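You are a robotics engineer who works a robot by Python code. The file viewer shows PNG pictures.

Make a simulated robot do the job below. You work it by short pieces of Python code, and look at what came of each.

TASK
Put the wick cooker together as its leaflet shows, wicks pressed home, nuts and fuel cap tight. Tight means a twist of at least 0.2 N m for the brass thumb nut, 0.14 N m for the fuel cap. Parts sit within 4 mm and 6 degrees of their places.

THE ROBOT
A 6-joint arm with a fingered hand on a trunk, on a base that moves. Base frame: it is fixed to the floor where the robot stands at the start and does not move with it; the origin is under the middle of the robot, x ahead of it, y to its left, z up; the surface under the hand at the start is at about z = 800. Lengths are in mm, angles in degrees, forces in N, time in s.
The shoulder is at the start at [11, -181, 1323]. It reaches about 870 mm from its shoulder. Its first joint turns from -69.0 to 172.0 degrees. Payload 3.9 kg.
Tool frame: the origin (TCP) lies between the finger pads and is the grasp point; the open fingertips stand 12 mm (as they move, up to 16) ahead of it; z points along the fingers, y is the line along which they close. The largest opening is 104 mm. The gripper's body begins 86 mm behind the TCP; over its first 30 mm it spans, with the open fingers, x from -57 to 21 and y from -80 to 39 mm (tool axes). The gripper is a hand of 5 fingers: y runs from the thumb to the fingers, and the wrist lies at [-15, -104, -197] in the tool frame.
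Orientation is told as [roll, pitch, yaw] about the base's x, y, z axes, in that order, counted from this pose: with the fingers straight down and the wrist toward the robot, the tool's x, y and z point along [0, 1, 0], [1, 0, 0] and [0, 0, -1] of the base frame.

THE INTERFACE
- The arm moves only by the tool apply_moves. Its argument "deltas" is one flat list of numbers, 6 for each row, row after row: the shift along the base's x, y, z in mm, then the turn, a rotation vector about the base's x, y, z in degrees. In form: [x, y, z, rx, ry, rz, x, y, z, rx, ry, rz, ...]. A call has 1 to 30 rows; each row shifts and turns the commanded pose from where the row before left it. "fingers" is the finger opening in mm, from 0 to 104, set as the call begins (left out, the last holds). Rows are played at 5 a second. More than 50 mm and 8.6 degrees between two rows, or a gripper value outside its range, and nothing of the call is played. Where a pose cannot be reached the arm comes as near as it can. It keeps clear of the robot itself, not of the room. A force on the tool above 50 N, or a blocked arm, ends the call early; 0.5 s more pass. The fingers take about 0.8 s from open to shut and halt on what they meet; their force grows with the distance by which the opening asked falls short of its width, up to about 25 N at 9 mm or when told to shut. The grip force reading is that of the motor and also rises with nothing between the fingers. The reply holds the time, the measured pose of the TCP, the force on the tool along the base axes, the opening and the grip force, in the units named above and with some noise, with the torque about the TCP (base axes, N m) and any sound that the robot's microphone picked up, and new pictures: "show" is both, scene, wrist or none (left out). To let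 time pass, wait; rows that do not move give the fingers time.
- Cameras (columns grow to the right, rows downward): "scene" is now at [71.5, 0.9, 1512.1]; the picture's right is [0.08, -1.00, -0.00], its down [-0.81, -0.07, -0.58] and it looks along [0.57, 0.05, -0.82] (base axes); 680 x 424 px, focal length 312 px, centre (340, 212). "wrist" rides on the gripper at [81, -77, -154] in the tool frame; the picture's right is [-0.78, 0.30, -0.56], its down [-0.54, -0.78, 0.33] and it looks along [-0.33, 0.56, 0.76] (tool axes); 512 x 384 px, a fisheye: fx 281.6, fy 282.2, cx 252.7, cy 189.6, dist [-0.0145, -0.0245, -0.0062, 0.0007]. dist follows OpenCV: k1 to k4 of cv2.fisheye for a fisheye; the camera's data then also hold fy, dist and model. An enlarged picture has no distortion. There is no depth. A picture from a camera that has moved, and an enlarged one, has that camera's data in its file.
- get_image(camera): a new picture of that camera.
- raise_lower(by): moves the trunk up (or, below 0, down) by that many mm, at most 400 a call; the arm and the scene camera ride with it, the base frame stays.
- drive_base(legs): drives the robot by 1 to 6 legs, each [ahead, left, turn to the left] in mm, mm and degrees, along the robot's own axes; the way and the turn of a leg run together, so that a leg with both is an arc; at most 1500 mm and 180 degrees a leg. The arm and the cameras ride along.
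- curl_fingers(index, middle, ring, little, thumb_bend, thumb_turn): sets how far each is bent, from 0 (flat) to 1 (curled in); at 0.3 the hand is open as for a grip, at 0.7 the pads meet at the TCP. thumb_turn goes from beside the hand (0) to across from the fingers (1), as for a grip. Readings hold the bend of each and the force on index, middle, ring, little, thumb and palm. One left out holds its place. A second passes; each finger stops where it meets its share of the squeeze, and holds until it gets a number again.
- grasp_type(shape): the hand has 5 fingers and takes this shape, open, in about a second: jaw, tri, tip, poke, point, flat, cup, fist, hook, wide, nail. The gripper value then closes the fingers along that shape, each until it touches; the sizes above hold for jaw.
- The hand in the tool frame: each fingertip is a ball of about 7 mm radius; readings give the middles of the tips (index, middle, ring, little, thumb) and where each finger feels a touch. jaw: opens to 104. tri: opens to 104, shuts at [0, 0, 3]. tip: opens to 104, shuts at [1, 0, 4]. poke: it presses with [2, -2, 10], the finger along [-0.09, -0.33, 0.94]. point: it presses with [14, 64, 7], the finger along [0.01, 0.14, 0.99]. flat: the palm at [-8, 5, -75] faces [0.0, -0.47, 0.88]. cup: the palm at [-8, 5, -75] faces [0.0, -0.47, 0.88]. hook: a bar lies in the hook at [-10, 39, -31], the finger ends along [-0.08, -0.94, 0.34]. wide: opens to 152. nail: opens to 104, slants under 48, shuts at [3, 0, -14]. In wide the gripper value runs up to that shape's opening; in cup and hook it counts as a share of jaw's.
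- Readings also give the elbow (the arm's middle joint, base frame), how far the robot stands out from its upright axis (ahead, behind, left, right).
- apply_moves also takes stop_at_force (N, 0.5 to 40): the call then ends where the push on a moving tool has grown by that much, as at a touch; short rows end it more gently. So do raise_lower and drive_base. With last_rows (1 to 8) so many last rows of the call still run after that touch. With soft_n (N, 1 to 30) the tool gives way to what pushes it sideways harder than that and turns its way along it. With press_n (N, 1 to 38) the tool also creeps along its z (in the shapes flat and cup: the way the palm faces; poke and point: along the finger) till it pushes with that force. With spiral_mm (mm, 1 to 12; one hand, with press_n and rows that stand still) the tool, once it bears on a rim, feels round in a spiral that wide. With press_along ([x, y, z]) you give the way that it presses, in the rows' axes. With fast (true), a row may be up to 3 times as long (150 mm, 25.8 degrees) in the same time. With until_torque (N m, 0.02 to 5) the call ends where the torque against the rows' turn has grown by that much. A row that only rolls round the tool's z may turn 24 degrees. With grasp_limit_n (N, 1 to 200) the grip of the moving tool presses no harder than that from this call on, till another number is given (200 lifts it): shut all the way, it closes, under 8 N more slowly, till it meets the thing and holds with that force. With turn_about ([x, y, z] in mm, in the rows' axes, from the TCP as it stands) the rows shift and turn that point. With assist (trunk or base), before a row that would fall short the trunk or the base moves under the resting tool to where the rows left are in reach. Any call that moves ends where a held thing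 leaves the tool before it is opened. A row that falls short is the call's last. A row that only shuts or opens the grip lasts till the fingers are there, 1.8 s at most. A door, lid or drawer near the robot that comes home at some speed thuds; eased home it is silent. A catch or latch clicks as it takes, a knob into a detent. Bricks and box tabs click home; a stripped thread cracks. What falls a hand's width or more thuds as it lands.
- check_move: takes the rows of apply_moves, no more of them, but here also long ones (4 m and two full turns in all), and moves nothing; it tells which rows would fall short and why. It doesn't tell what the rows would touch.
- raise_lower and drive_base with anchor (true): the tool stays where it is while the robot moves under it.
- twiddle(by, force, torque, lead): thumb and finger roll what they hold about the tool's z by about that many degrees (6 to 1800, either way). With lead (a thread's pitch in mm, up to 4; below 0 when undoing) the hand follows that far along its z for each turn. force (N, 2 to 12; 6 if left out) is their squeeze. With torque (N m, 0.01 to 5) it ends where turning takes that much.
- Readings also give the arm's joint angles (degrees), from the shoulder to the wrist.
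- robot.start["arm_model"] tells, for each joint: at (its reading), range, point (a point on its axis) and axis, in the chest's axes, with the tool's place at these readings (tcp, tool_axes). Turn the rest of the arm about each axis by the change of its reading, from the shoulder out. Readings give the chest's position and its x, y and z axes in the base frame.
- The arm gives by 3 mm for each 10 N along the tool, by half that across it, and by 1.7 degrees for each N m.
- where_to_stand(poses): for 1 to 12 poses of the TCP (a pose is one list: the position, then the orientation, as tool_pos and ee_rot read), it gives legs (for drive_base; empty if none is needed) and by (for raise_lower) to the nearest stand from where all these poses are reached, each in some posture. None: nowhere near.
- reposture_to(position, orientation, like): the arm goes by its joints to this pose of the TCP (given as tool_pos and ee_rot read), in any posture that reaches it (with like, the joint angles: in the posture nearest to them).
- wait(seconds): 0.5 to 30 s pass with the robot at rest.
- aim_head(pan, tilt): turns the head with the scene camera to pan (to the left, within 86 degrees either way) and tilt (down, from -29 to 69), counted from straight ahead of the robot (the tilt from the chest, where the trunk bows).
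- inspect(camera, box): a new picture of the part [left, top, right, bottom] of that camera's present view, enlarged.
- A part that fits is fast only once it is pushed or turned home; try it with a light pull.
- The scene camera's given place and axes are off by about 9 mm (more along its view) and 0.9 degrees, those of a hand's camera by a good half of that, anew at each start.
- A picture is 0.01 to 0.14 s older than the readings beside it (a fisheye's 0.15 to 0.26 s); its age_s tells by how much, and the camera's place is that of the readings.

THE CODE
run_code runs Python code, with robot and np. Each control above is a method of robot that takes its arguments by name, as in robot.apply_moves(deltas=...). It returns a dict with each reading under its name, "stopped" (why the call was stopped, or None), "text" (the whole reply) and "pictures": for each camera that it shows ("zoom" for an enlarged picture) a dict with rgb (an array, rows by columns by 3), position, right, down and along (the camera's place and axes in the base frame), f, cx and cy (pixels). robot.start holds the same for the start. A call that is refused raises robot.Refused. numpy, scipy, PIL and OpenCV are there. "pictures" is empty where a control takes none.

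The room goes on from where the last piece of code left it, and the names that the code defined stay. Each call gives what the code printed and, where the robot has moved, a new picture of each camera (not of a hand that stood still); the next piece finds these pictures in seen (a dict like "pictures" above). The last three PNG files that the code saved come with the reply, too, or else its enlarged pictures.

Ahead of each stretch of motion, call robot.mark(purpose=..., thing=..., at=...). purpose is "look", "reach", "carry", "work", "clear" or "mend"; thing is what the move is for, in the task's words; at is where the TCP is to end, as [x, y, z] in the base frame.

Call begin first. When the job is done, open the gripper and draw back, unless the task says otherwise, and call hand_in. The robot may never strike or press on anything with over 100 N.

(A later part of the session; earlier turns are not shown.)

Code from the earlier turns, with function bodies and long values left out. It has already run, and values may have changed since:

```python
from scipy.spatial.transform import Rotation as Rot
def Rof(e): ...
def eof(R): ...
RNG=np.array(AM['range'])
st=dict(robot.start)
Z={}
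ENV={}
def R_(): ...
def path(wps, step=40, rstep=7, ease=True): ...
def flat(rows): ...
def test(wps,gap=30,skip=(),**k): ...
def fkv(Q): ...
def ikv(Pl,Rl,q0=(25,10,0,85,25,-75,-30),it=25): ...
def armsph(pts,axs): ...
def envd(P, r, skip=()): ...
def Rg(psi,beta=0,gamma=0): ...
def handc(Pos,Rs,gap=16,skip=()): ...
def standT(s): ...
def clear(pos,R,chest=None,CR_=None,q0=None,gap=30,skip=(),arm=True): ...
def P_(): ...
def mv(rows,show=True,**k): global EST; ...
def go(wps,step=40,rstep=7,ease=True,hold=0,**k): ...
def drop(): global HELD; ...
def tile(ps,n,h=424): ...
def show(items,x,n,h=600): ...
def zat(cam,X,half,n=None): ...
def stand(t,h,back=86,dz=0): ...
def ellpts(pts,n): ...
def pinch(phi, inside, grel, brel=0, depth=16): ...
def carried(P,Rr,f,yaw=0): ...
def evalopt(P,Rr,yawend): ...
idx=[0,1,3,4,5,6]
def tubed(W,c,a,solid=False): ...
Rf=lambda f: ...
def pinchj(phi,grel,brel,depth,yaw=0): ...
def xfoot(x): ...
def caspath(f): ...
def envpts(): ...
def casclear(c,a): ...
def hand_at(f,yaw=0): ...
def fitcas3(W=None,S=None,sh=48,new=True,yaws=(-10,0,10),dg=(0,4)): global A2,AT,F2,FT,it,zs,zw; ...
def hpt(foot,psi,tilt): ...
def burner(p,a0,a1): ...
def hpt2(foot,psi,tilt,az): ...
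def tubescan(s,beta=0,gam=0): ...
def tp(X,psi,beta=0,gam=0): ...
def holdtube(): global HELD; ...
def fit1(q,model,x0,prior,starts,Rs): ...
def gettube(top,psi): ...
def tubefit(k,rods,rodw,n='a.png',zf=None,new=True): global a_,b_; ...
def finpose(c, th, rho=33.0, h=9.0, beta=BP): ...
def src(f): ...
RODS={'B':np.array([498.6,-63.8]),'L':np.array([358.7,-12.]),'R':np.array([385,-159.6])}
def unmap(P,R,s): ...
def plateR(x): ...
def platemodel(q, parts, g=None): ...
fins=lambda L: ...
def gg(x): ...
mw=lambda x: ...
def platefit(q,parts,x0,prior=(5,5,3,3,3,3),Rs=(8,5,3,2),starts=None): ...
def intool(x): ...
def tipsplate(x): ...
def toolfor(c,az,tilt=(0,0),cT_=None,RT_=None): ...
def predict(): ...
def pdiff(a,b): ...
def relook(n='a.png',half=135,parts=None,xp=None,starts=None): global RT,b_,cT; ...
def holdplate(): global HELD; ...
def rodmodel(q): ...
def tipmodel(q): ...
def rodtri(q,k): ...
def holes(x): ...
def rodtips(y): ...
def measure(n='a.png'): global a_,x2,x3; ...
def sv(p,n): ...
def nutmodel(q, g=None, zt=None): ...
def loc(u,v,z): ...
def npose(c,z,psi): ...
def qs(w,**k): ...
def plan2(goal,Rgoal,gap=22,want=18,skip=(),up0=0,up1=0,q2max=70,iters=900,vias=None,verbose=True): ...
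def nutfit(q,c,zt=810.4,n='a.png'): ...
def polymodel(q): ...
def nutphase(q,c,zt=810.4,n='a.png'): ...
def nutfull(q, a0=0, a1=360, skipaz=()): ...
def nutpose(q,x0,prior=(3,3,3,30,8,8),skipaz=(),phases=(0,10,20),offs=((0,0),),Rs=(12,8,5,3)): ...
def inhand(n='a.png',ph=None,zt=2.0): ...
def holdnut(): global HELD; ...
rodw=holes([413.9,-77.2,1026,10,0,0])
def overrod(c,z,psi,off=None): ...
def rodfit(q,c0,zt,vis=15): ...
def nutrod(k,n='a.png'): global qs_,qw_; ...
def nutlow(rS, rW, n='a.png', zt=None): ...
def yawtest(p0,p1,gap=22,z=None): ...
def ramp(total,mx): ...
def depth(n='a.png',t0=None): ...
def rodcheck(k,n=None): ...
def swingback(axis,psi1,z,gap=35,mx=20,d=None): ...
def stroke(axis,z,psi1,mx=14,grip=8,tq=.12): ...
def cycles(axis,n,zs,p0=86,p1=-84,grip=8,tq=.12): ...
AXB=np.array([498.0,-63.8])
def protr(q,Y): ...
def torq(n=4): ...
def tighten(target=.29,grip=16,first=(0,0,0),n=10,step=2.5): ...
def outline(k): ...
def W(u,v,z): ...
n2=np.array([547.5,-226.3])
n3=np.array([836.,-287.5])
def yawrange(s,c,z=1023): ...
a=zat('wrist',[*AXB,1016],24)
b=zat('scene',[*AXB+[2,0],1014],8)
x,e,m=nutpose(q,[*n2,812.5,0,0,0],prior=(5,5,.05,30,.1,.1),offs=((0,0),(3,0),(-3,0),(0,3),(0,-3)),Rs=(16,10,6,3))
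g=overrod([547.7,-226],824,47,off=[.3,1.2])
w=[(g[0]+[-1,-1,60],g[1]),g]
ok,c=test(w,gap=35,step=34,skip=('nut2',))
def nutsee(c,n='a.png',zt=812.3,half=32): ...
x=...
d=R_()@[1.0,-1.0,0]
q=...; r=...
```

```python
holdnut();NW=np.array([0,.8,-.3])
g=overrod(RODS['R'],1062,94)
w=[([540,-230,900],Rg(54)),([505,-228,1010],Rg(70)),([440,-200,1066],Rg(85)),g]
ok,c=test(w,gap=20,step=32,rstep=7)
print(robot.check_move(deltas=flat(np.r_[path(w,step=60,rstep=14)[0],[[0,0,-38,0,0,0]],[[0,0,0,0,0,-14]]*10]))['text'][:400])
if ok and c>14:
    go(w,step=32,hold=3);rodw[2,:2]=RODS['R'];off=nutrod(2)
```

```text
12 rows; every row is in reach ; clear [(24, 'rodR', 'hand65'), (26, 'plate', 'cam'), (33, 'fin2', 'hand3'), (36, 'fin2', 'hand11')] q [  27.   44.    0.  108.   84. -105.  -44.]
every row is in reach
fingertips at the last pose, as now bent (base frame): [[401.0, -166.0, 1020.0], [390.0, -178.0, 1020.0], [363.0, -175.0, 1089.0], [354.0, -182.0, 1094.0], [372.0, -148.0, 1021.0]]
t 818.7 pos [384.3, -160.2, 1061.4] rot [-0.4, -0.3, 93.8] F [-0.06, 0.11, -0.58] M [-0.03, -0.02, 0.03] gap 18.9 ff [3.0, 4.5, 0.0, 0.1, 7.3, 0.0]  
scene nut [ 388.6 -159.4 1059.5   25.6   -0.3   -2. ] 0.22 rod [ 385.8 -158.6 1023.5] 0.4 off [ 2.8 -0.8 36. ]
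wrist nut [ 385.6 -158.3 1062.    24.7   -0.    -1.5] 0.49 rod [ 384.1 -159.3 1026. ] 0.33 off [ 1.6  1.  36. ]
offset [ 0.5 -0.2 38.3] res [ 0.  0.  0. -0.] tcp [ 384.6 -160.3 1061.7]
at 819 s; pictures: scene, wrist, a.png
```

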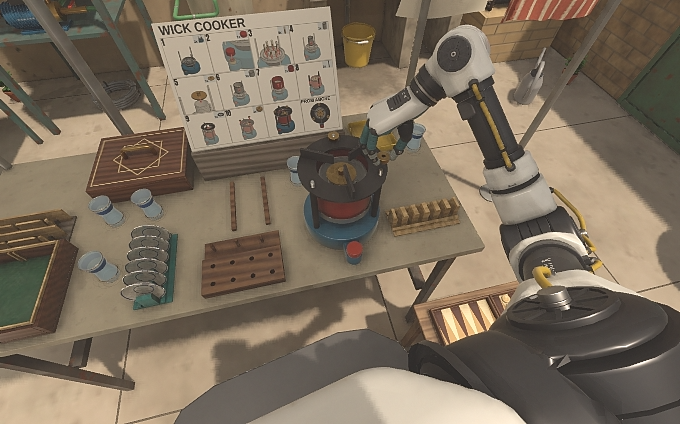

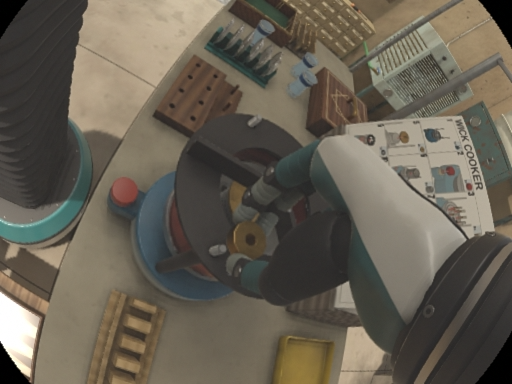

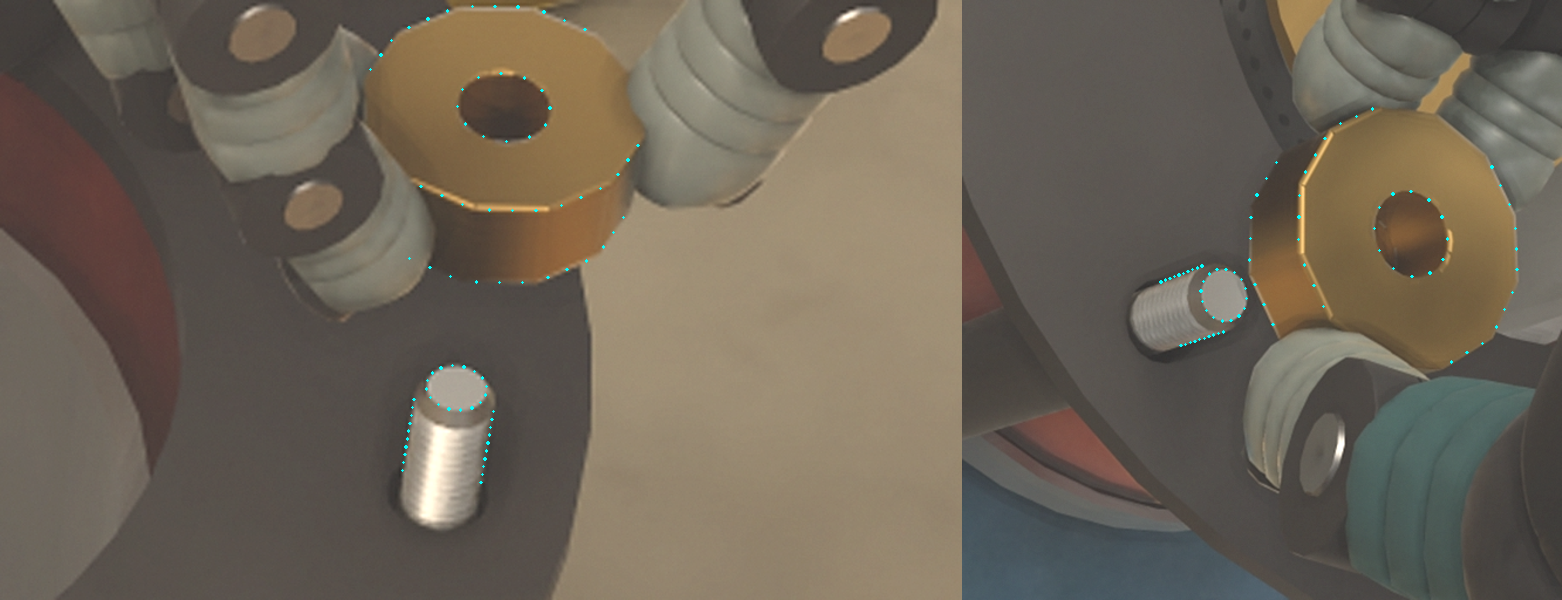

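```python
rodS=np.array([385.8,-158.6,1023.5]);rodW=np.array([384.1,-159.3,1026.])
go([(P_()+[-.3,.2,-22.5],Rot.from_euler('y',1.4,degrees=True).as_matrix()@R_())],step=9,hold=1)
print(np.array(st['tool_pos']))
d=np.array([384.3,-160.1])-np.array(st['tool_pos'][:2]);d=d*.6 if np.linalg.norm(d)>.7 else 0*d
r=mv([[*d,-1,0,0,0]]+[[0,0,-1.2,0,0,0]]*12,stop_at_force=3)
print(np.round(st['fingertips'],1).tolist());off,xs=nutlow(rodS,rodW)
```

```text
t 819.9 pos [383.5, -160.8, 1040.1] rot [1.1, -0.2, 93.8] F [-0.2, -0.3, -0.4] M [0.03, 0.01, -0.01] gap 18.9 ff [3.0, 4.6, 0.1, 0.1, 7.3, 0.0]  
[ 383.5 -160.8 1040.1]
t 822.8 pos [384.2, -158.9, 1027.3] rot [1.1, -0.2, 93.7] F [-0.1, 1.9, -0.8] M [-0.02, -0.01, -0.02] gap 17.9 ff [3.3, 4.4, 0.0, 0.0, 6.4, 0.0] STOP stopped in row 12: the force on the tool changed by as much as was ask 
[[8.7, 14.7, 3.7], [-8.9, 15.9, 3.9], [-24.7, -4.1, -65.9], [-36.8, -5.6, -70.9], [-0.5, -18.3, 3.3]]
scene nut [ 387.1 -159.  1025.    -5.1   -0.4   -0.1] 0.22 off [ 1.3 -0.4  1.5]
wrist nut [ 383.6 -158.9 1027.6   -4.6   -2.2    2.1] 0.54 off [-0.5  0.4  1.6]
offset [-0.7 -0.1  3.1] res [ 0.2  0.4  0.5 -0. ] tcp [ 384.2 -158.9 1027.3]
at 823 s; pictures: scene, wrist, a.png
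```

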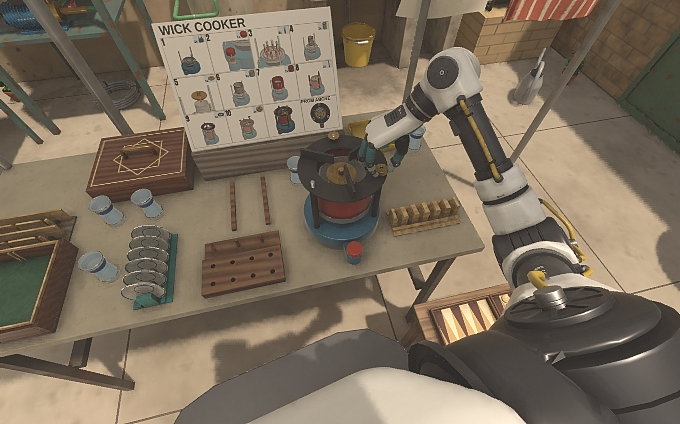

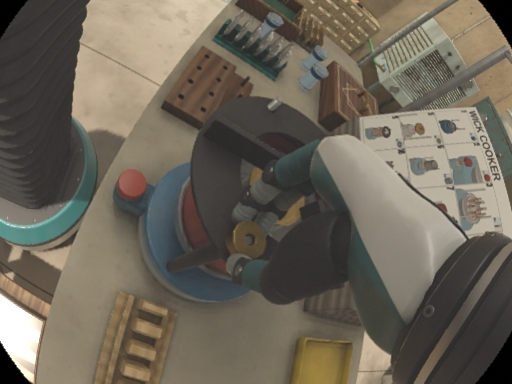

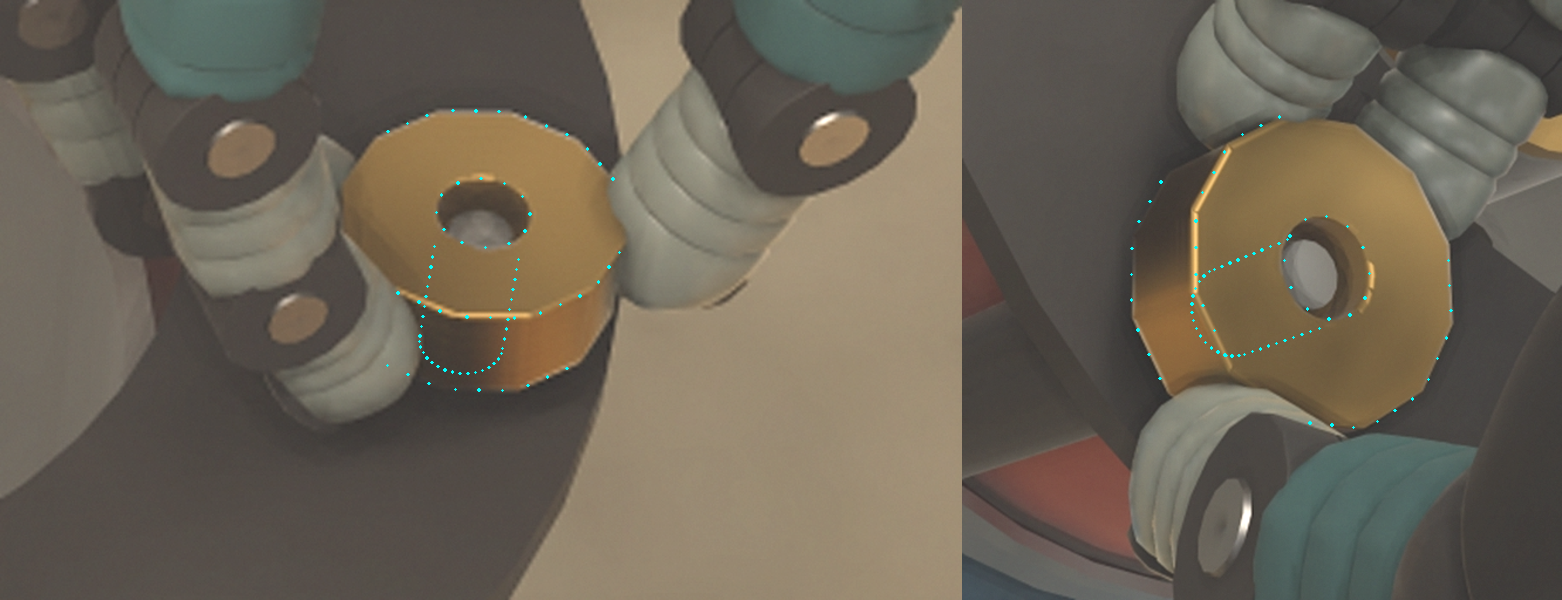

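```python
drop();AXR=np.array([384.,-158.6]);yawtest(96,-46,gap=35,z=1022.5)
robot.mark(purpose='work',thing='brass thumb nut',at=[*map(float,AXR),1022.])
depth.zt=-1.;depth('b.png',-2.7)
a=ramp(-44-93.7,14)
r=mv([[0,.2,-.9,-.6,0,0]]+[[0,0,0,0,0,w_] for w_ in a],until_torque=.12);print(np.round(st['fingertips'],1).tolist());depth(t0=-2.3)
```

```text
hand [18.0, 18.0, 18.0, 18.0, 18.0, 18.0, 18.0, 18.0, 18.0, 18.0, 19.0, 19.0, 20.0, 22.0, 23.0, 21.0, 20.0]
96 (18, 'casing', 'hand10', [24, 40, 0, 105, 80, -104, -50])
78 (18, 'casing', 'hand0', [17, 45, 0, 113, 76, -92, -33])
60 (18, 'casing', 'hand0', [11, 46, 0, 120, 65, -84, -15])
43 (18, 'casing', 'hand0', [8, 42, 0, 125, 50, -85, 3])
25 (18, 'casing', 'hand0', [9, 32, 0, 127, 31, -93, 14])
7 (19, 'casing', 'hand0', [12, 18, 0, 127, 10, -101, 19])
-10 (20, 'casing', 'hand0', [15, 7, 0, 123, -11, -105, 24])
-28 (23, 'casing', 'hand34', [18, 0, 0, 117, -27, -106, 33])
-46 (20, 'casing', 'hand34', [22, -4, 0, 110, -39, -109, 45])
nut [ 384.  -158.5 1026.6   25.8   -0.5    0.4] 0.23 in tool [0.2 0.4 0.7] tip over nut -2.83 0.38
t 824.6 pos [384.4, -159.1, 1027.1] rot [1.6, 0.4, 44.5] F [1.3, 3.8, -0.9] M [0.0, -0.02, -0.02] gap 19.1 ff [5.0, 5.6, 0.0, 0.0, 6.4, 0.1] STOP stopped in row 7: the torque grew by the amount asked; the commanded p 
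[[8.8, 16.2, 4.9], [-6.9, 16.2, 3.7], [-24.7, -4.1, -65.9], [-36.8, -5.6, -70.9], [0.5, -17.7, 1.8]]
nut [ 384.2 -158.9 1028.1   34.7   -0.     0.2] 0.27 in tool [ 0.3  0.  -1. ] tip over nut -2.55 0.33
at 825 s; pictures: scene, wrist, b.png, a.png
```

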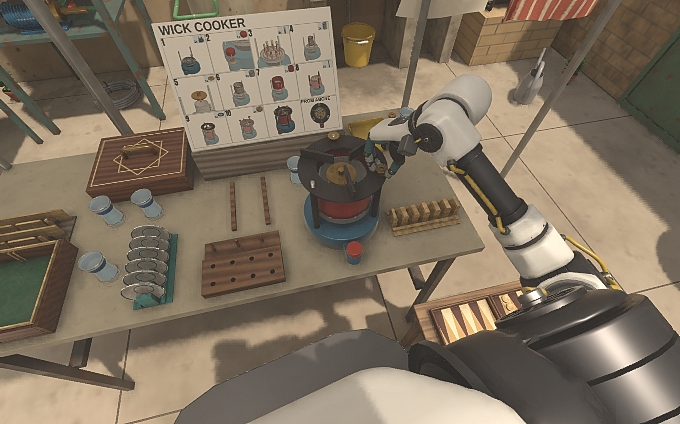

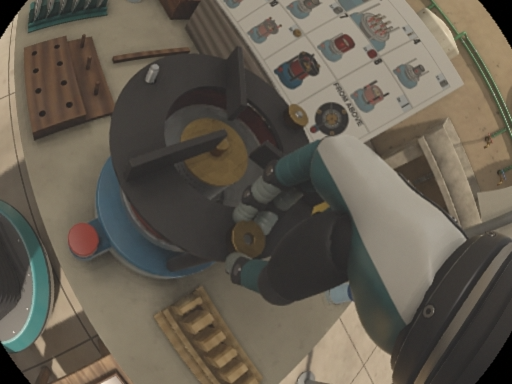

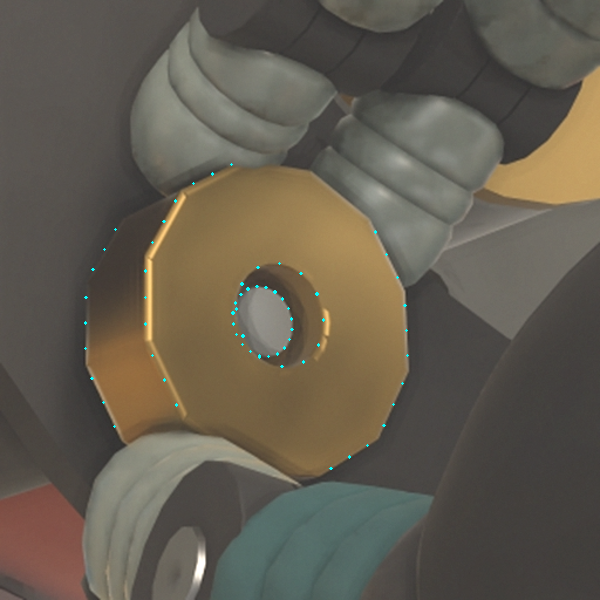

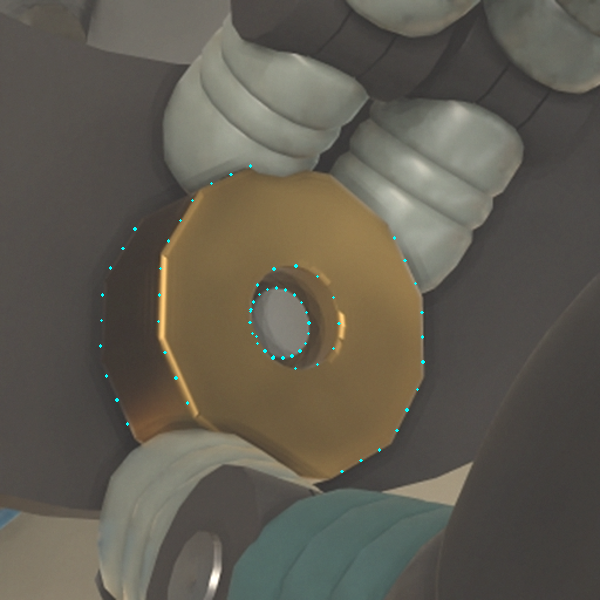

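```python
e=(Rot.from_matrix(Rg(eof(R_())[2]))*Rot.from_matrix(R_()).inv()).as_rotvec(degrees=True)*.8
a=ramp(-44-44.5,14)
r=mv([[.3,.8,-.4,e[0],e[1],0]]+[[0,0,0,0,0,w_] for w_ in a],until_torque=.15)
if not r['stopped'] and np.abs(st['wrist_force']).max()<6:
    AXR=np.array([384.2,-158.4]);swingback.k=.6
    print(cycles(AXR,3,[1025.8,1025.4,1025],p0=96,p1=-44,tq=.15))
print(np.round(st['fingertips'],1).tolist());depth(t0=-1)
```

```text
t 827.2 pos [385.9, -158.4, 1027.5] rot [0.0, 0.2, -44.0] F [0.4, 1.7, -1.0] M [-0.02, 0.01, -0.01] gap 19.1 ff [3.3, 4.7, 0.0, 0.0, 7.5, 0.0]  
  back [ 383.7 -160.2 1024.5] [-0.3  0.5  0.9] 0.1
t 833.4 pos [384.4, -158.4, 1026.0] rot [0.2, -0.1, -44.8] F [2.9, -2.5, -0.2] M [-0.04, -0.03, 0.04] gap 16.8 ff [6.0, 7.5, 0.0, 0.0, 5.8, 0.0]  
  back [ 384.9 -156.8 1027.2] [-0.5  0.  -0.2] 0.0
t 840.4 pos [385.1, -159.7, 1025.5] rot [0.3, -0.1, -43.9] F [-0.7, -1.5, 0.0] M [0.01, -0.01, 0.03] gap 18.8 ff [4.9, 4.1, 0.1, 0.1, 6.3, 0.1]  
  back [ 384.3 -156.9 1024.9] [ 0.4 -0.4  0.4] 0.2
t 847.1 pos [384.2, -159.3, 1025.4] rot [0.2, 0.1, -44.5] F [-0.9, -1.2, -0.7] M [0.02, 0.0, 0.01] gap 18.4 ff [6.2, 4.2, 0.0, 0.1, 6.0, 0.1]  
ok
[[9.2, 14.3, 4.0], [-8.5, 16.3, 3.9], [-25.5, -5.2, -64.4], [-37.1, -5.3, -70.2], [-0.3, -19.4, 2.8]]
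nut [ 382.4 -160.9 1026.4   11.4   -0.    -0.1] 0.24 in tool [-2.4 -0.1 -1. ] tip over nut -0.9 0.32
at 847 s; pictures: scene, wrist, a.png
```

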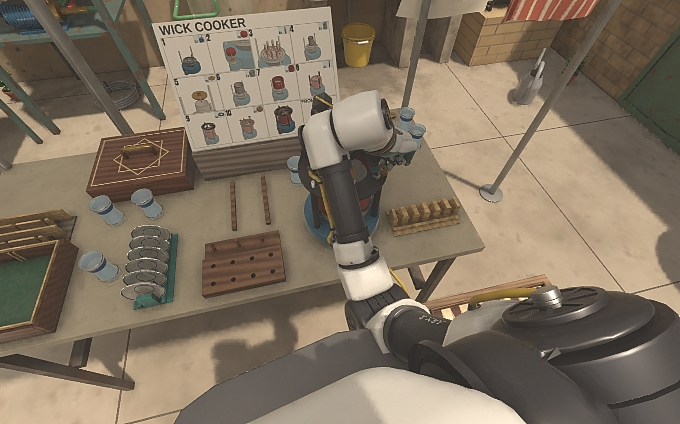

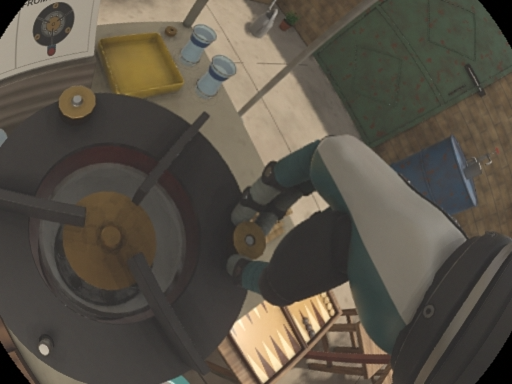

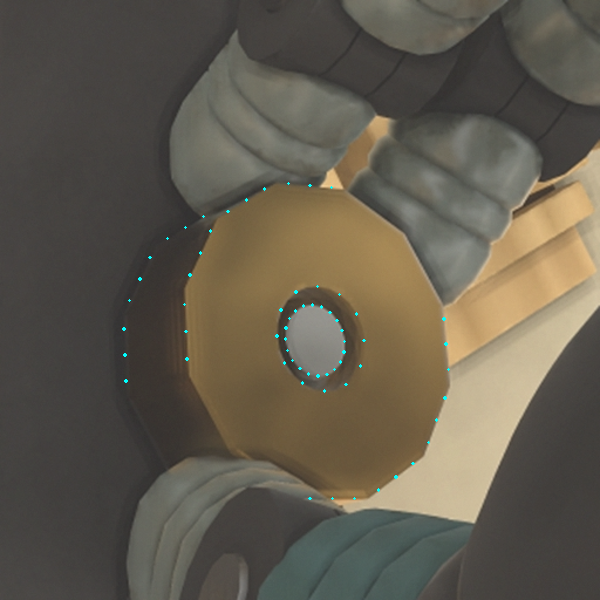

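```python
depth.zt=0.
res=cycles(AXR,8,[1024.5,1024,1023.6,1023.2,1022.9,1022.7,1022.5,1022.5],p0=96,p1=-44,tq=.14);print(res)
print(np.round(st['fingertips'],1).tolist());depth(t0=1.5)
```

```text
back [ 385.8 -158.4 1025.1] [-0.4  0.4 -1.4] 0.1
t 854.3 pos [384.1, -159.5, 1024.2] rot [-0.1, 0.1, -44.5] F [-0.6, -1.0, 0.6] M [-0.03, -0.01, 0.05] gap 19.9 ff [3.1, 3.9, 0.1, 0.1, 4.1, 0.0]  
  back [ 385.7 -158.5 1024.3] [-0.3  0.2  0.1] 0.0
t 861.2 pos [384.3, -159.9, 1024.4] rot [0.0, -0.2, -44.5] F [2.6, -0.1, 0.1] M [0.0, 0.02, 0.02] gap 17.2 ff [7.0, 6.0, 0.1, 0.0, 7.3, 0.0]  
  back [ 383.5 -158.5 1022.9] [ 0.6 -0.2  1. ] 0.1
t 868.5 pos [385.0, -159.1, 1023.4] rot [-0.2, 0.1, -44.4] F [1.6, -3.2, -0.1] M [0.0, -0.01, 0.03] gap 17.8 ff [5.5, 5.0, 0.1, 0.1, 5.6, 0.0]  
  back [ 385.2 -158.5 1023.5] [-0.4  0.7 -0.2] 0.1
t 875.5 pos [384.9, -159.2, 1023.5] rot [0.1, 0.0, -44.5] F [0.3, -4.1, -0.4] M [-0.04, 0.02, 0.04] gap 17.6 ff [4.2, 4.9, 0.0, 0.0, 6.2, 0.0]  
  back [ 384.4 -159.7 1023.4] [-0.6 -0.3 -0.1] 0.1
t 882.8 pos [385.0, -159.6, 1022.5] rot [-0.2, -0.4, -44.2] F [-0.7, -3.5, 0.2] M [-0.04, -0.01, 0.01] gap 18.5 ff [5.2, 5.7, 0.1, 0.1, 6.2, 0.0]  
  back [ 384.8 -155.6 1022.4] [-0.3 -1.3 -1.6] 0.1
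t 889.9 pos [386.0, -159.7, 1023.4] rot [0.1, 0.1, -44.1] F [1.1, -0.8, -0.3] M [-0.01, -0.03, 0.02] gap 17.0 ff [6.4, 3.4, 0.1, 0.0, 7.5, 0.0]  
  back [ 383.5 -158.6 1022.9] [ 0.1 -0.2 -0.7] 0.1
t 897.2 pos [383.6, -159.1, 1022.5] rot [0.0, 0.3, -44.3] F [-2.3, -1.6, 0.2] M [-0.02, 0.0, 0.04] gap 19.6 ff [3.6, 3.2, 0.0, 0.1, 8.3, 0.1]  
  back [ 384.3 -159.3 1024.1] [ 0.  -0.2 -0.6] 0.1
t 903.2 pos [384.3, -162.6, 1022.7] rot [0.4, -0.1, -10.8] F [1.0, -3.4, 0.2] M [-0.02, -0.02, 0.18] gap 16.1 ff [4.2, 5.2, 0.1, 0.0, 8.9, 0.1] STOP stopped in row 12: the torque grew by the amount asked; the commanded  
stopped in row 12: the torque grew by the amount asked; the commanded pose is now the measured one
stop
[[9.1, 15.1, 4.4], [-9.2, 13.3, 5.2], [-24.7, -4.8, -65.7], [-36.7, -4.8, -70.9], [-3.4, -19.2, 3.0]]
nut [ 383.8 -161.6 1022.7   23.4   -0.     0. ] 0.48 in tool [ 0.9 -0.6 -0. ] tip over nut 2.5 0.32
at 903 s; pictures: scene, wrist, a.png
```

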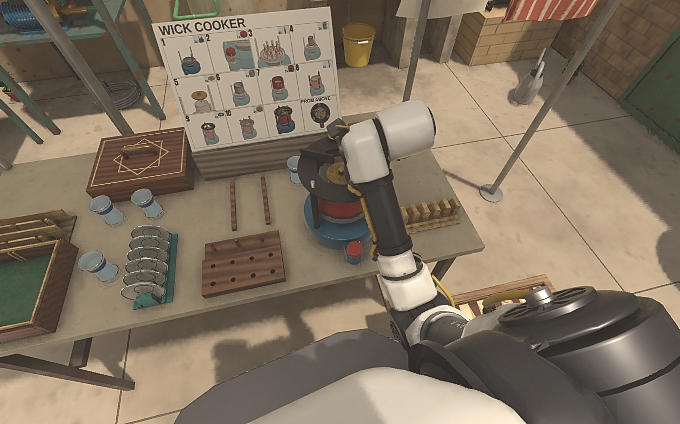

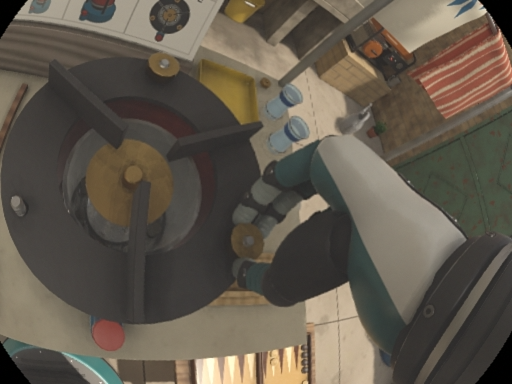

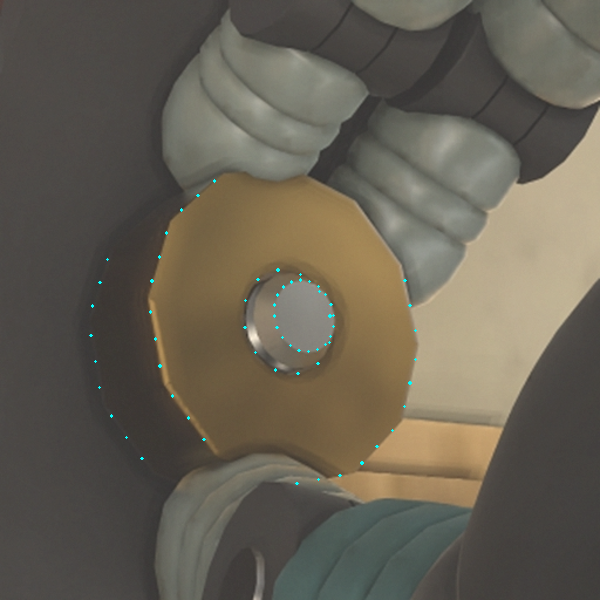

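```python
r=mv([[0]*6]+[[0,0,0,0,0,-3.]]*4,fingers=0,grasp_limit_n=20,until_torque=.15);print(np.round(st['fingertips'],1)[[0,1,4]].tolist())
def topup(target=.31,n=7,step=2.5,pmin=-46):
    last=st['moment'][2]
    for i in range(n):
        if eof(R_())[2]-step<pmin: print('end of swing');break
        r=mv([[0,0,0,0,0,-step]],show=False);M=st['moment'][2]
        print(np.round(eof(R_())[2],1),'M',M,'F',st['wrist_force'],np.round(st['finger forces'],1)[[0,1,4]],np.round(st['fingertips'],1)[[0,1,4]].tolist(),r['stopped'] or '',r.get('sound',''))
        if (M+last)/2>=target or M>target+.06 or np.abs(st['wrist_force']).max()>7.8 or r['stopped']: break
        last=M
if not r['stopped']: topup()
depth(t0=2.5)
```

```text
t 904.5 pos [384.1, -161.9, 1022.5] rot [0.4, -0.4, -22.3] F [1.0, -5.3, 0.1] M [-0.02, -0.02, 0.24] gap 14.6 ff [11.9, 11.1, 0.1, 0.0, 21.8, 0.1]  
[[10.0, 13.8, 2.9], [-8.1, 13.2, 2.9], [-4.6, -18.4, 1.9]]
-24.9 M 0.26 F [0.3, -5.5, 0.9] [12.9 11.7 21.6] [[9.2, 13.5, 3.6], [-9.2, 12.9, 4.2], [-4.6, -18.4, 1.9]]  
-27.2 M 0.3 F [1.6, -5.3, 0.3] [13.9 11.2 22.3] [[7.9, 14.2, 3.4], [-9.2, 12.9, 4.2], [-3.4, -18.2, 1.7]]  
-30.0 M 0.33 F [-1.1, -6.1, -0.7] [14.1 10.2 23.2] [[7.9, 14.2, 3.4], [-9.2, 12.9, 4.2], [-3.4, -18.2, 1.7]]  
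nut [ 384.  -159.4 1022.4    7.7   -0.2    0. ] 0.38 in tool [ 2.4 -1.2  0. ] tip over nut 2.47 0.3
at 906 s; pictures: scene, wrist, a.png
```

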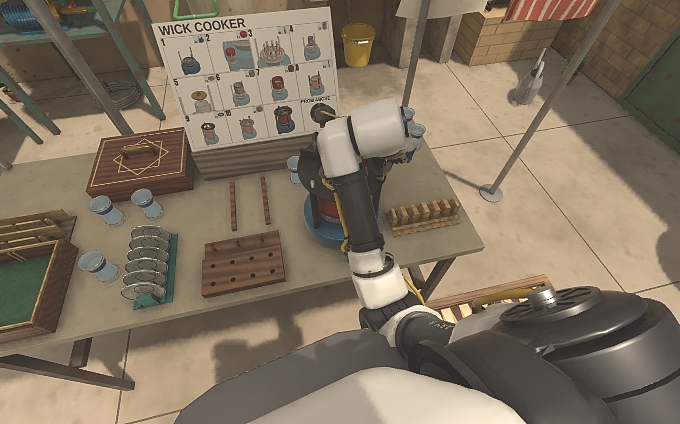

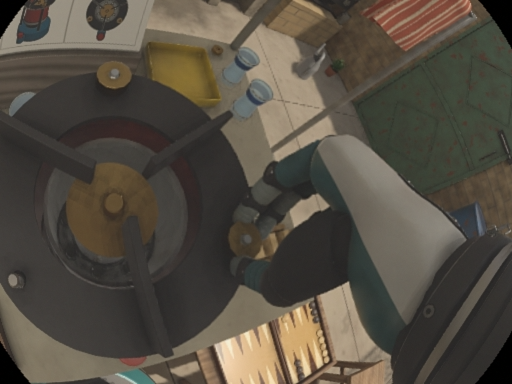

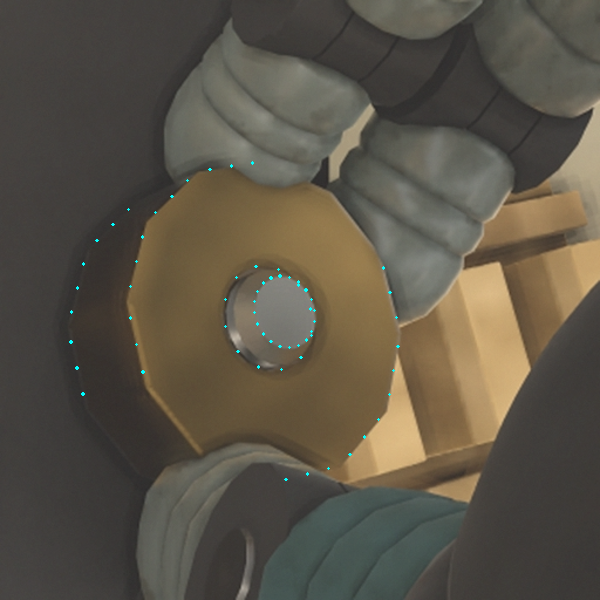

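```python
ENV['nutR']=(AXR.copy(),13.5,1023)
R3=Rg(-20,-6);res=[]
poses=[(np.r_[n3,812.5],R3),(np.r_[n3,900]+[-5,5,0],R3)]
for t in (-30,0,30,60):
  for h in (25,35,45,55,65):
    for back in (20,0,-20,-40,-60):
      for dz in (-50,-100,-150,-200):
        s_=stand(t,h,back,dz)
        if s_[1]<-35: continue
        ch,Rb=standT(s_);P=np.array([p for p,R in poses]);Rs=np.array([R for p,R in poses]);Q,e,pts,axs=ikv((P-ch)@Rb,Rb.T@Rs)
        if e.max()>1: continue
        S_,r_=armsph(pts,axs);d=envd(S_@Rb.T+ch,r_)
        res.append((t,h,back,dz,round(d.min()),Q[0].round().astype(int).tolist()))
res=[r for r in res if r[5][3]>18]
res.sort(key=lambda r:-(min(r[4],45)+r[2]*.3-abs(r[1]-30)*.2+r[3]*.03+min(r[5][3],35)*.5))
for r in res[:20]: print(r)
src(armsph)
```

```text
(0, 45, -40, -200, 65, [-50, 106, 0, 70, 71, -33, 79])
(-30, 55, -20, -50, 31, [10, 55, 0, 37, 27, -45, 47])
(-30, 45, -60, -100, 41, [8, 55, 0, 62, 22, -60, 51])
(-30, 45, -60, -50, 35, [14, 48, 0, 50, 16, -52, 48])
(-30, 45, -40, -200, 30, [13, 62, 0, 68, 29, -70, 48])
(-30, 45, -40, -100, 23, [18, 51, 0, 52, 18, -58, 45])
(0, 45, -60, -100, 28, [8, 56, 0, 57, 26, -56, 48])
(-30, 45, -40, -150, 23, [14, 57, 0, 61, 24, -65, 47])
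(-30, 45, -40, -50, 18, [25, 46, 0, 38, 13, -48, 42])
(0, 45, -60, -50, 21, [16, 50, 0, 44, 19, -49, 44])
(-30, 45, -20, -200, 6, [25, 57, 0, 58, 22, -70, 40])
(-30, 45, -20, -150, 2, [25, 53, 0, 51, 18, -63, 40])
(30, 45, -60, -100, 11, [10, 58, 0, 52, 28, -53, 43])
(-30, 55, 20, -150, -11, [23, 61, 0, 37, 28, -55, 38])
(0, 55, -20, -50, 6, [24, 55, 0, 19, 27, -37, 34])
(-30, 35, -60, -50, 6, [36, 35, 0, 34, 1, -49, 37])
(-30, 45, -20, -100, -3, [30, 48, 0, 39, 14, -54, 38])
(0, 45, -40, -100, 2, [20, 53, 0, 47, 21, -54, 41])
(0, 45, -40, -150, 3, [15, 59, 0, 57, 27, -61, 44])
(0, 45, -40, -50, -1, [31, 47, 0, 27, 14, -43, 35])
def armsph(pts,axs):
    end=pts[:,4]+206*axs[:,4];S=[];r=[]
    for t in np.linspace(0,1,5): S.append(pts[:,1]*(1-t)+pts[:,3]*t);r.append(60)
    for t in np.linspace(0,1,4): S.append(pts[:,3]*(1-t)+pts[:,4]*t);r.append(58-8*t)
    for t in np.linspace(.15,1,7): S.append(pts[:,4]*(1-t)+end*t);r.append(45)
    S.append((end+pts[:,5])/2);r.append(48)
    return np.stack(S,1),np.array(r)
at 906 s; pictures: none, as the robot has not moved
```

```python
from scipy.optimize import minimize
def sidedist(x,y):
    a=np.array([274,-322.]);b=np.array([-87,-396.]);t=np.clip((np.array([x,y])-a)@(b-a)/((b-a)@(b-a)),0,1);return np.linalg.norm([x,y]-(a+t*(b-a)))
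def evalC(v,psi=-20,beta=-6,info=False):
    t,h,back,dz=v;s_=stand(t,h,back,dz);R3=Rg(psi,beta)
    P=np.array([np.r_[n3,812.5],np.r_[n3,860],np.r_[n3+[-12,8],920]]);Rs=np.array([R3]*3)
    ch,Rb=standT(s_);Q,e,pts,axs=ikv((P-ch)@Rb,Rb.T@Rs,q0=(15,50,0,50,20,-55,45));S_,r_=armsph(pts,axs);d=envd(S_@Rb.T+ch,r_)
    sd=sidedist(*s_[:2])
    c=-min(d.min(),50)+3*e.max()+2*max(0,28-Q[:,3].min())+2*max(0,Q[:,1].max()-72)+2*max(0,345-sd)+2*max(0,-20-back)+1*max(0,-120-dz)+2*max(0,25-np.abs(Q[:,5]).min())
    if info: return np.round(s_,1),d.round(),e.round(1),Q.round().astype(int).tolist(),round(sd)
    return c
for v0 in ([-20,55,-15,-60],[0,60,-20,-100],[-20,65,0,-100],[-30,45,-20,-100]):
    s=minimize(evalC,v0,method='Nelder-Mead',options=dict(maxfev=250,initial_simplex=np.r_[[v0],v0+np.diag([15,6,12,30])]));print(s.x.round(1),round(s.fun,1),evalC(s.x,info=True))
```

```text
[-24.9  50.1 -20.  -68.4] -15.4 (array([ 24. , -21.1,  50.1, -68.4]), array([15., 54., 59.]), array([0., 0., 0.]), [[21, 52, 0, 36, 20, -48, 41], [12, 58, 0, 50, 27, -56, 47], [-6, 72, 0, 68, 40, -61, 60]], 345)
[-25.   50.  -18.8 -71.4] -13.7 (array([ 22.9, -21.3,  50. , -71.4]), array([14., 51., 58.]), array([0., 0., 0.]), [[22, 52, 0, 36, 20, -48, 41], [13, 58, 0, 50, 26, -56, 46], [-4, 71, 0, 68, 39, -62, 58]], 345)
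[ -21.4   64.2   14.4 -120. ] 83.4 (array([ -10.4,  -23.6,   64.2, -120. ]), array([50., 69., 59.]), array([ 0. ,  9.8, 32.8]), [[-23, 74, 0, 44, 58, -40, 56], [-50, 90, 0, 47, 87, -33, 58], [-29, 89, 0, 41, 84, -50, 44]], 349)
[-24.9  50.1 -20.  -68.4] -15.4 (array([ 24. , -21.1,  50.1, -68.4]), array([15., 54., 59.]), array([0., 0., 0.]), [[21, 52, 0, 36, 20, -48, 41], [12, 58, 0, 50, 27, -56, 47], [-6, 72, 0, 68, 40, -61, 60]], 345)
at 906 s; pictures: none, as the robot has not moved
```

```python
for h in (50,52,54,56):
    print(h,evalC([-25,h,-20,-68],info=True))
SC=stand(-25,52,-20,-68);S0=(*st['robot x, y, heading'],-10)
def track(stands,Ps,Rs,q0):
    # Ps,Rs: (n,3),(n,3,3) per step; all candidates at once: lists of arrays
    Q=np.tile(q0,(len(Ps[0]),1)).astype(float);out=[]
    for s_,P,R in zip(stands,Ps,Rs):
        ch,Rb=standT(s_);Pl=(P-ch)@Rb;Rl=Rb.T@R
        for k in range(10):
            p,Rr,pts,axs=fkv(Q);e=np.c_[Pl-p,200*Rot.from_matrix(Rl@Rr.transpose(0,2,1)).as_rotvec()]
            J=np.concatenate([np.cross(axs[:,idx],p[:,None]-pts[:,idx]),200*axs[:,idx]],2).transpose(0,2,1)
            dq=np.degrees(np.linalg.solve(J.transpose(0,2,1)@J+200*np.eye(6),np.einsum('nji,nj->ni',J,e)[...,None])[...,0]);dq/=np.maximum(1,np.abs(dq).max(1)/15)[:,None]
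            Q[:,idx]=np.clip(Q[:,idx]+dq,RNG[idx,0],RNG[idx,1])
        S_,r_=armsph(pts,axs);out.append((Q.copy(),np.linalg.norm(e,axis=1),envd(S_@Rb.T+ch,r_),handc(P,R,33,('nutR','rodR','tubeR'))))
    return [np.array(z) for z in zip(*out)]
C_=[(x,y,z,psi,gam,be) for x in(560,600,640) for y in(-300,-250,-200) for z in(950,1000,1060) for psi in(-40,-20,0,20) for gam in(-25,-12,0,12,25) for be in(-15,0,15)]
PA=np.array([c[:3] for c in C_],float);RA=np.array([Rg(c[3],c[5],c[4]) for c in C_])
def slerpN(R0,R1,f): r0=Rot.from_matrix(R0);return (Rot.from_rotvec((Rot.from_matrix(R1)*r0.inv()).as_rotvec()*f)*r0).as_matrix()
n=len(C_);H3=np.tile(np.r_[n3+[-14,8],905],(n,1));RH=np.tile(Rg(-20,-6),(n,1,1));P0=np.tile(P_()+[0,0,45],(n,1));R0=np.tile(R_(),(n,1,1))
stands=[];Ps=[];Rs=[]
for f in(.25,.5,.75,1): stands.append(S0);Ps.append(P0+(PA-P0)*[f,f,f**3]);Rs.append(slerpN(R0,RA,f))
for f in np.linspace(0,1,7)[1:]: stands.append(tuple(np.r_[np.array(S0[:3])+(np.array(SC[:3])-S0[:3])*f,-10]));Ps.append(PA);Rs.append(RA)
PB=PA+[0,0,-58];stands.append(SC);Ps.append(PB);Rs.append(RA)
for f in(.2,.4,.6,.8,1): stands.append(SC);Ps.append(PB+(H3-PB)*[f,f,f**2]);Rs.append(slerpN(RA,RH,f))
Q,e,da,dh=track(stands,Ps,Rs,np.array(st['joint angles']))
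sc=np.minimum(da.min(0),30)+np.minimum(dh.min(0),25)-3*e.max(0)-1.5*np.maximum(0,Q[:,:,1].max(0)-70)-.02*np.abs(np.diff(Q,axis=0)).sum((0,2))-np.maximum(0,22-Q[:,:,3].min(0))
for i in np.argsort(-sc)[:10]: print(C_[i],round(sc[i]),'arm',round(da[:,i].min()),'hand',round(dh[:,i].min()),'e',round(e[:,i].max(),1),'q2',round(Q[:,i,1].max()),'q4',round(Q[:,i,3].min()),'q6',Q[:,i,5].min().round(),Q[:,i,5].max().round())
```

```text
50 (array([ 24. , -21.1,  50. , -68. ]), array([15., 53., 59.]), array([0., 0., 0.]), [[22, 52, 0, 35, 20, -48, 41], [13, 58, 0, 50, 26, -56, 46], [-5, 71, 0, 68, 39, -61, 59]], 345)
52 (array([ 24. , -21.1,  52. , -68. ]), array([23., 64., 67.]), array([0. , 0. , 1.8]), [[15, 54, 0, 39, 24, -48, 44], [5, 62, 0, 53, 31, -55, 51], [-27, 85, 0, 70, 53, -49, 72]], 345)
54 (array([ 24. , -21.1,  54. , -68. ]), array([33., 67., 52.]), array([ 0. ,  0. , 19.9]), [[8, 57, 0, 42, 28, -47, 48], [-4, 66, 0, 55, 37, -52, 56], [-37, 90, 0, 69, 60, -45, 76]], 345)
56 (array([ 24. , -21.1,  56. , -68. ]), array([45., 71., 34.]), array([ 0. ,  0. , 45.9]), [[1, 60, 0, 44, 33, -46, 52], [-15, 71, 0, 58, 43, -48, 62], [-45, 94, 0, 69, 66, -41, 79]], 345)
(640, -250, 950, 20, 25, 0) -235 arm 23 hand 8 e 70.8 q2 93 q4 19 q6 -112.0 -41.0
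(640, -250, 950, 0, 25, 15) -238 arm 49 hand 5 e 68.0 q2 102 q4 23 q6 -113.0 -40.0
(640, -300, 1060, 20, 25, 15) -239 arm 52 hand 18 e 70.7 q2 99 q4 13 q6 -112.0 -53.0
(600, -200, 950, -40, -12, -15) -240 arm -32 hand -36 e 47.4 q2 79 q4 32 q6 -110.0 -53.0
(640, -200, 950, -40, 12, -15) -247 arm -19 hand -45 e 42.9 q2 91 q4 15 q6 -111.0 -41.0
(640, -200, 950, 20, 25, -15) -255 arm -17 hand -6 e 62.9 q2 85 q4 16 q6 -111.0 -53.0
(640, -200, 950, -40, -12, -15) -256 arm -38 hand -44 e 40.8 q2 79 q4 2 q6 -106.0 -53.0
(640, -300, 1000, 0, 25, 15) -259 arm 55 hand 18 e 80.0 q2 100 q4 21 q6 -113.0 -53.0
(640, -200, 1000, -40, -12, -15) -260 arm -14 hand -40 e 51.4 q2 79 q4 2 q6 -115.0 -53.0
(640, -200, 950, 0, 25, -15) -260 arm -14 hand -27 e 62.1 q2 79 q4 17 q6 -112.0 -53.0
at 906 s; pictures: none, as the robot has not moved
```

```python
SC=stand(-25,52,-20,-68);R3=Rg(-20,-6)
def simC(A,psiA=-20,verbose=False):
    stands=[];Ps=[];Rs=[];lab=[];RA=Rg(psiA,-6)
    w=[(P_()+[0,0,30],None),([470,-215,1066],Rg((psiA-30)/2,-2)),([560,-255,1015],Rg(psiA,-5)),(A,RA)]
    for p,R in path(w,step=32)[1]: stands.append(S0);Ps.append(p[None]);Rs.append(R[None]);lab.append('arm')
    for f in np.linspace(0,1,6)[1:]: stands.append((S0[0],S0[1],S0[2]+(SC[2]-S0[2])*f,-10));Ps.append(np.array([A],float));Rs.append(RA[None]);lab.append('turn')
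    D=np.r_[np.array(SC[:2])-S0[:2],0]
    for f in np.linspace(0,1,5)[1:]: stands.append((S0[0]+D[0]*f,S0[1]+D[1]*f,SC[2],-10));Ps.append((A+D*f)[None]);Rs.append(RA[None]);lab.append('drive')
    B=A+D;H=np.r_[n3+[-14,8],935]
    for f in(.33,.67,1): stands.append((*SC[:3],-10));Ps.append((B+(H-B)*f)[None]);Rs.append(slerpN(RA,R3,f)[None]);lab.append('reach')
    for f in(.5,1): stands.append((*SC[:3],-10-58*f));Ps.append((H-[0,0,58*f])[None]);Rs.append(R3[None]);lab.append('trunk')
    H2=H-[0,0,58];G=np.r_[n3,812.5]
    for f in(.33,.67,1): stands.append(SC);Ps.append((H2+(G-H2)*[min(1,f*1.5),min(1,f*1.5),f])[None]);Rs.append(R3[None]);lab.append('down')
    Q,e,da,dh=track(stands,Ps,Rs,np.array(st['joint angles']))
    if verbose:
        for l,p,q_,a,b,c in zip(lab,Ps,Q[:,0],e[:,0],da[:,0],dh[:,0]): print(l,p[0].round(),q_.round().astype(int).tolist(),round(a,1),'arm',round(b),'hand',round(c))
    return w
wC=simC(np.array([615,-268,950.]),verbose=True)
```

```text
Traceback (most recent call last):
  File "code390", line 18, in <module>
    wC=simC(np.array([615,-268,950.]),verbose=True)
  File "code390", line 5, in simC
    for p,R in path(w,step=32)[1]: stands.append(S0);Ps.append(p[None]);Rs.append(R[None]);lab.append('arm')
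               ~~~~^^^^^^^^^^^
  File "code17", line 17, in path
    seg=np.maximum(np.linalg.norm(np.diff(ps,axis=0),axis=1)/step,np.linalg.norm(np.diff(rv,axis=0),axis=1)/rstep)+1e-6
        ~~~~~~~~~~^^^^^^^^^^^^^^^^^^^^^^^^^^^^^^^^^^^^^^^^^^^^^^^^^^^^^^^^^^^^^^^^^^^^^^^^^^^^^^^^^^^^^^^^^^^^^^^^
ValueError: operands could not be broadcast together with shapes (4,) (4,3)
at 906 s; pictures: none, as the robot has not moved
```

```python
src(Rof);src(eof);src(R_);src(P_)
import types
used=set()
for k,v in list(globals().items()):
    if isinstance(v,types.FunctionType) and v.__code__.co_filename.startswith('code') and int(v.__code__.co_filename[4:])<325: used|=set(v.__code__.co_names)
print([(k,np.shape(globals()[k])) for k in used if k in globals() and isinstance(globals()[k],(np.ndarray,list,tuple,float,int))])
```

```text
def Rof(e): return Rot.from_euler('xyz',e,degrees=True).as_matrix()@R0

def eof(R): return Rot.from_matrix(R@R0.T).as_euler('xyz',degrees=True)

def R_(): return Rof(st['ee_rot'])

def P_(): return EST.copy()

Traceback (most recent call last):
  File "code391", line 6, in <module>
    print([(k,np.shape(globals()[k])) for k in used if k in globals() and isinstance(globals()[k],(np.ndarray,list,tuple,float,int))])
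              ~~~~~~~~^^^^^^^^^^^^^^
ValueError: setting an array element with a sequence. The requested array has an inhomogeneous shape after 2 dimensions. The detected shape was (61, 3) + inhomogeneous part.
at 906 s; pictures: none, as the robot has not moved
```

```python
R0=np.array([[0,1,0],[1,0,0],[0,0,-1.]]).T
print(eof(R_()),st['ee_rot'],R_().round(2))
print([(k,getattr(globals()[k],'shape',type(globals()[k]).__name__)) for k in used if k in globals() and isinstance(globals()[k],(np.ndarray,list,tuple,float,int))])
c_,q_,e_=clear(P_(),R_(),gap=16);print(q_.round(),st['joint angles'],e_)
wC=simC(np.array([615,-268,950.]),verbose=True)
```

```text
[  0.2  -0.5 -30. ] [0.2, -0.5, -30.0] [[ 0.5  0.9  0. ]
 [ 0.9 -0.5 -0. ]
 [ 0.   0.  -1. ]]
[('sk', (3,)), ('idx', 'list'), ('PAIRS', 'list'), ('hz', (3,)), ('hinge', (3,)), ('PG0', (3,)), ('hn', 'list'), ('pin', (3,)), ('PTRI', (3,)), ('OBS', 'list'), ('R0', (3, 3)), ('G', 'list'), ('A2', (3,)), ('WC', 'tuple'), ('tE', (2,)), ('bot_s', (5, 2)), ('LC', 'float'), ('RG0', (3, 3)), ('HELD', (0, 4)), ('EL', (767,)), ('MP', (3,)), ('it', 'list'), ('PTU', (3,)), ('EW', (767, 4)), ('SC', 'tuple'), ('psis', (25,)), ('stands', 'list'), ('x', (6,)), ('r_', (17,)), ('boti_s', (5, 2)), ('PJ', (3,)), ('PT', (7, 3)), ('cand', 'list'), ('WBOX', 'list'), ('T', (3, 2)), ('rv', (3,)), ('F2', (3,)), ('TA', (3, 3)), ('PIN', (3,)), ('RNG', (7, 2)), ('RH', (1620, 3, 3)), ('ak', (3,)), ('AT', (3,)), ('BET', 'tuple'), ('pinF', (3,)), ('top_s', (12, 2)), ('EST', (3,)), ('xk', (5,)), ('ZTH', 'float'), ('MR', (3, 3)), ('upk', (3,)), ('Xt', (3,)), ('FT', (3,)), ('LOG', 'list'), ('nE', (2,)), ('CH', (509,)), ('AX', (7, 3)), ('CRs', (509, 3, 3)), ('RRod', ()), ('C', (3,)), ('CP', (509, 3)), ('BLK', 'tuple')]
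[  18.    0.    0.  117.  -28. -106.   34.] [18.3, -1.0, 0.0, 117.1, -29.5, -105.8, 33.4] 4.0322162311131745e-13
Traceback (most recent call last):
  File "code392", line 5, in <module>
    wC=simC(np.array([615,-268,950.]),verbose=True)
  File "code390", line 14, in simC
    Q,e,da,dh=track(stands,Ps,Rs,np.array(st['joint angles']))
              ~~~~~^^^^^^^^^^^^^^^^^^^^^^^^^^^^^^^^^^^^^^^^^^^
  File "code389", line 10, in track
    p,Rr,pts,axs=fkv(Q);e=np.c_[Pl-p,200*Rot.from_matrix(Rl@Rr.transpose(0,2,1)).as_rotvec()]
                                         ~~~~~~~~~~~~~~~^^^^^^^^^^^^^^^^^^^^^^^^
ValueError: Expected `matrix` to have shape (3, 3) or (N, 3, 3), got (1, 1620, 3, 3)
at 906 s; pictures: none, as the robot has not moved
```

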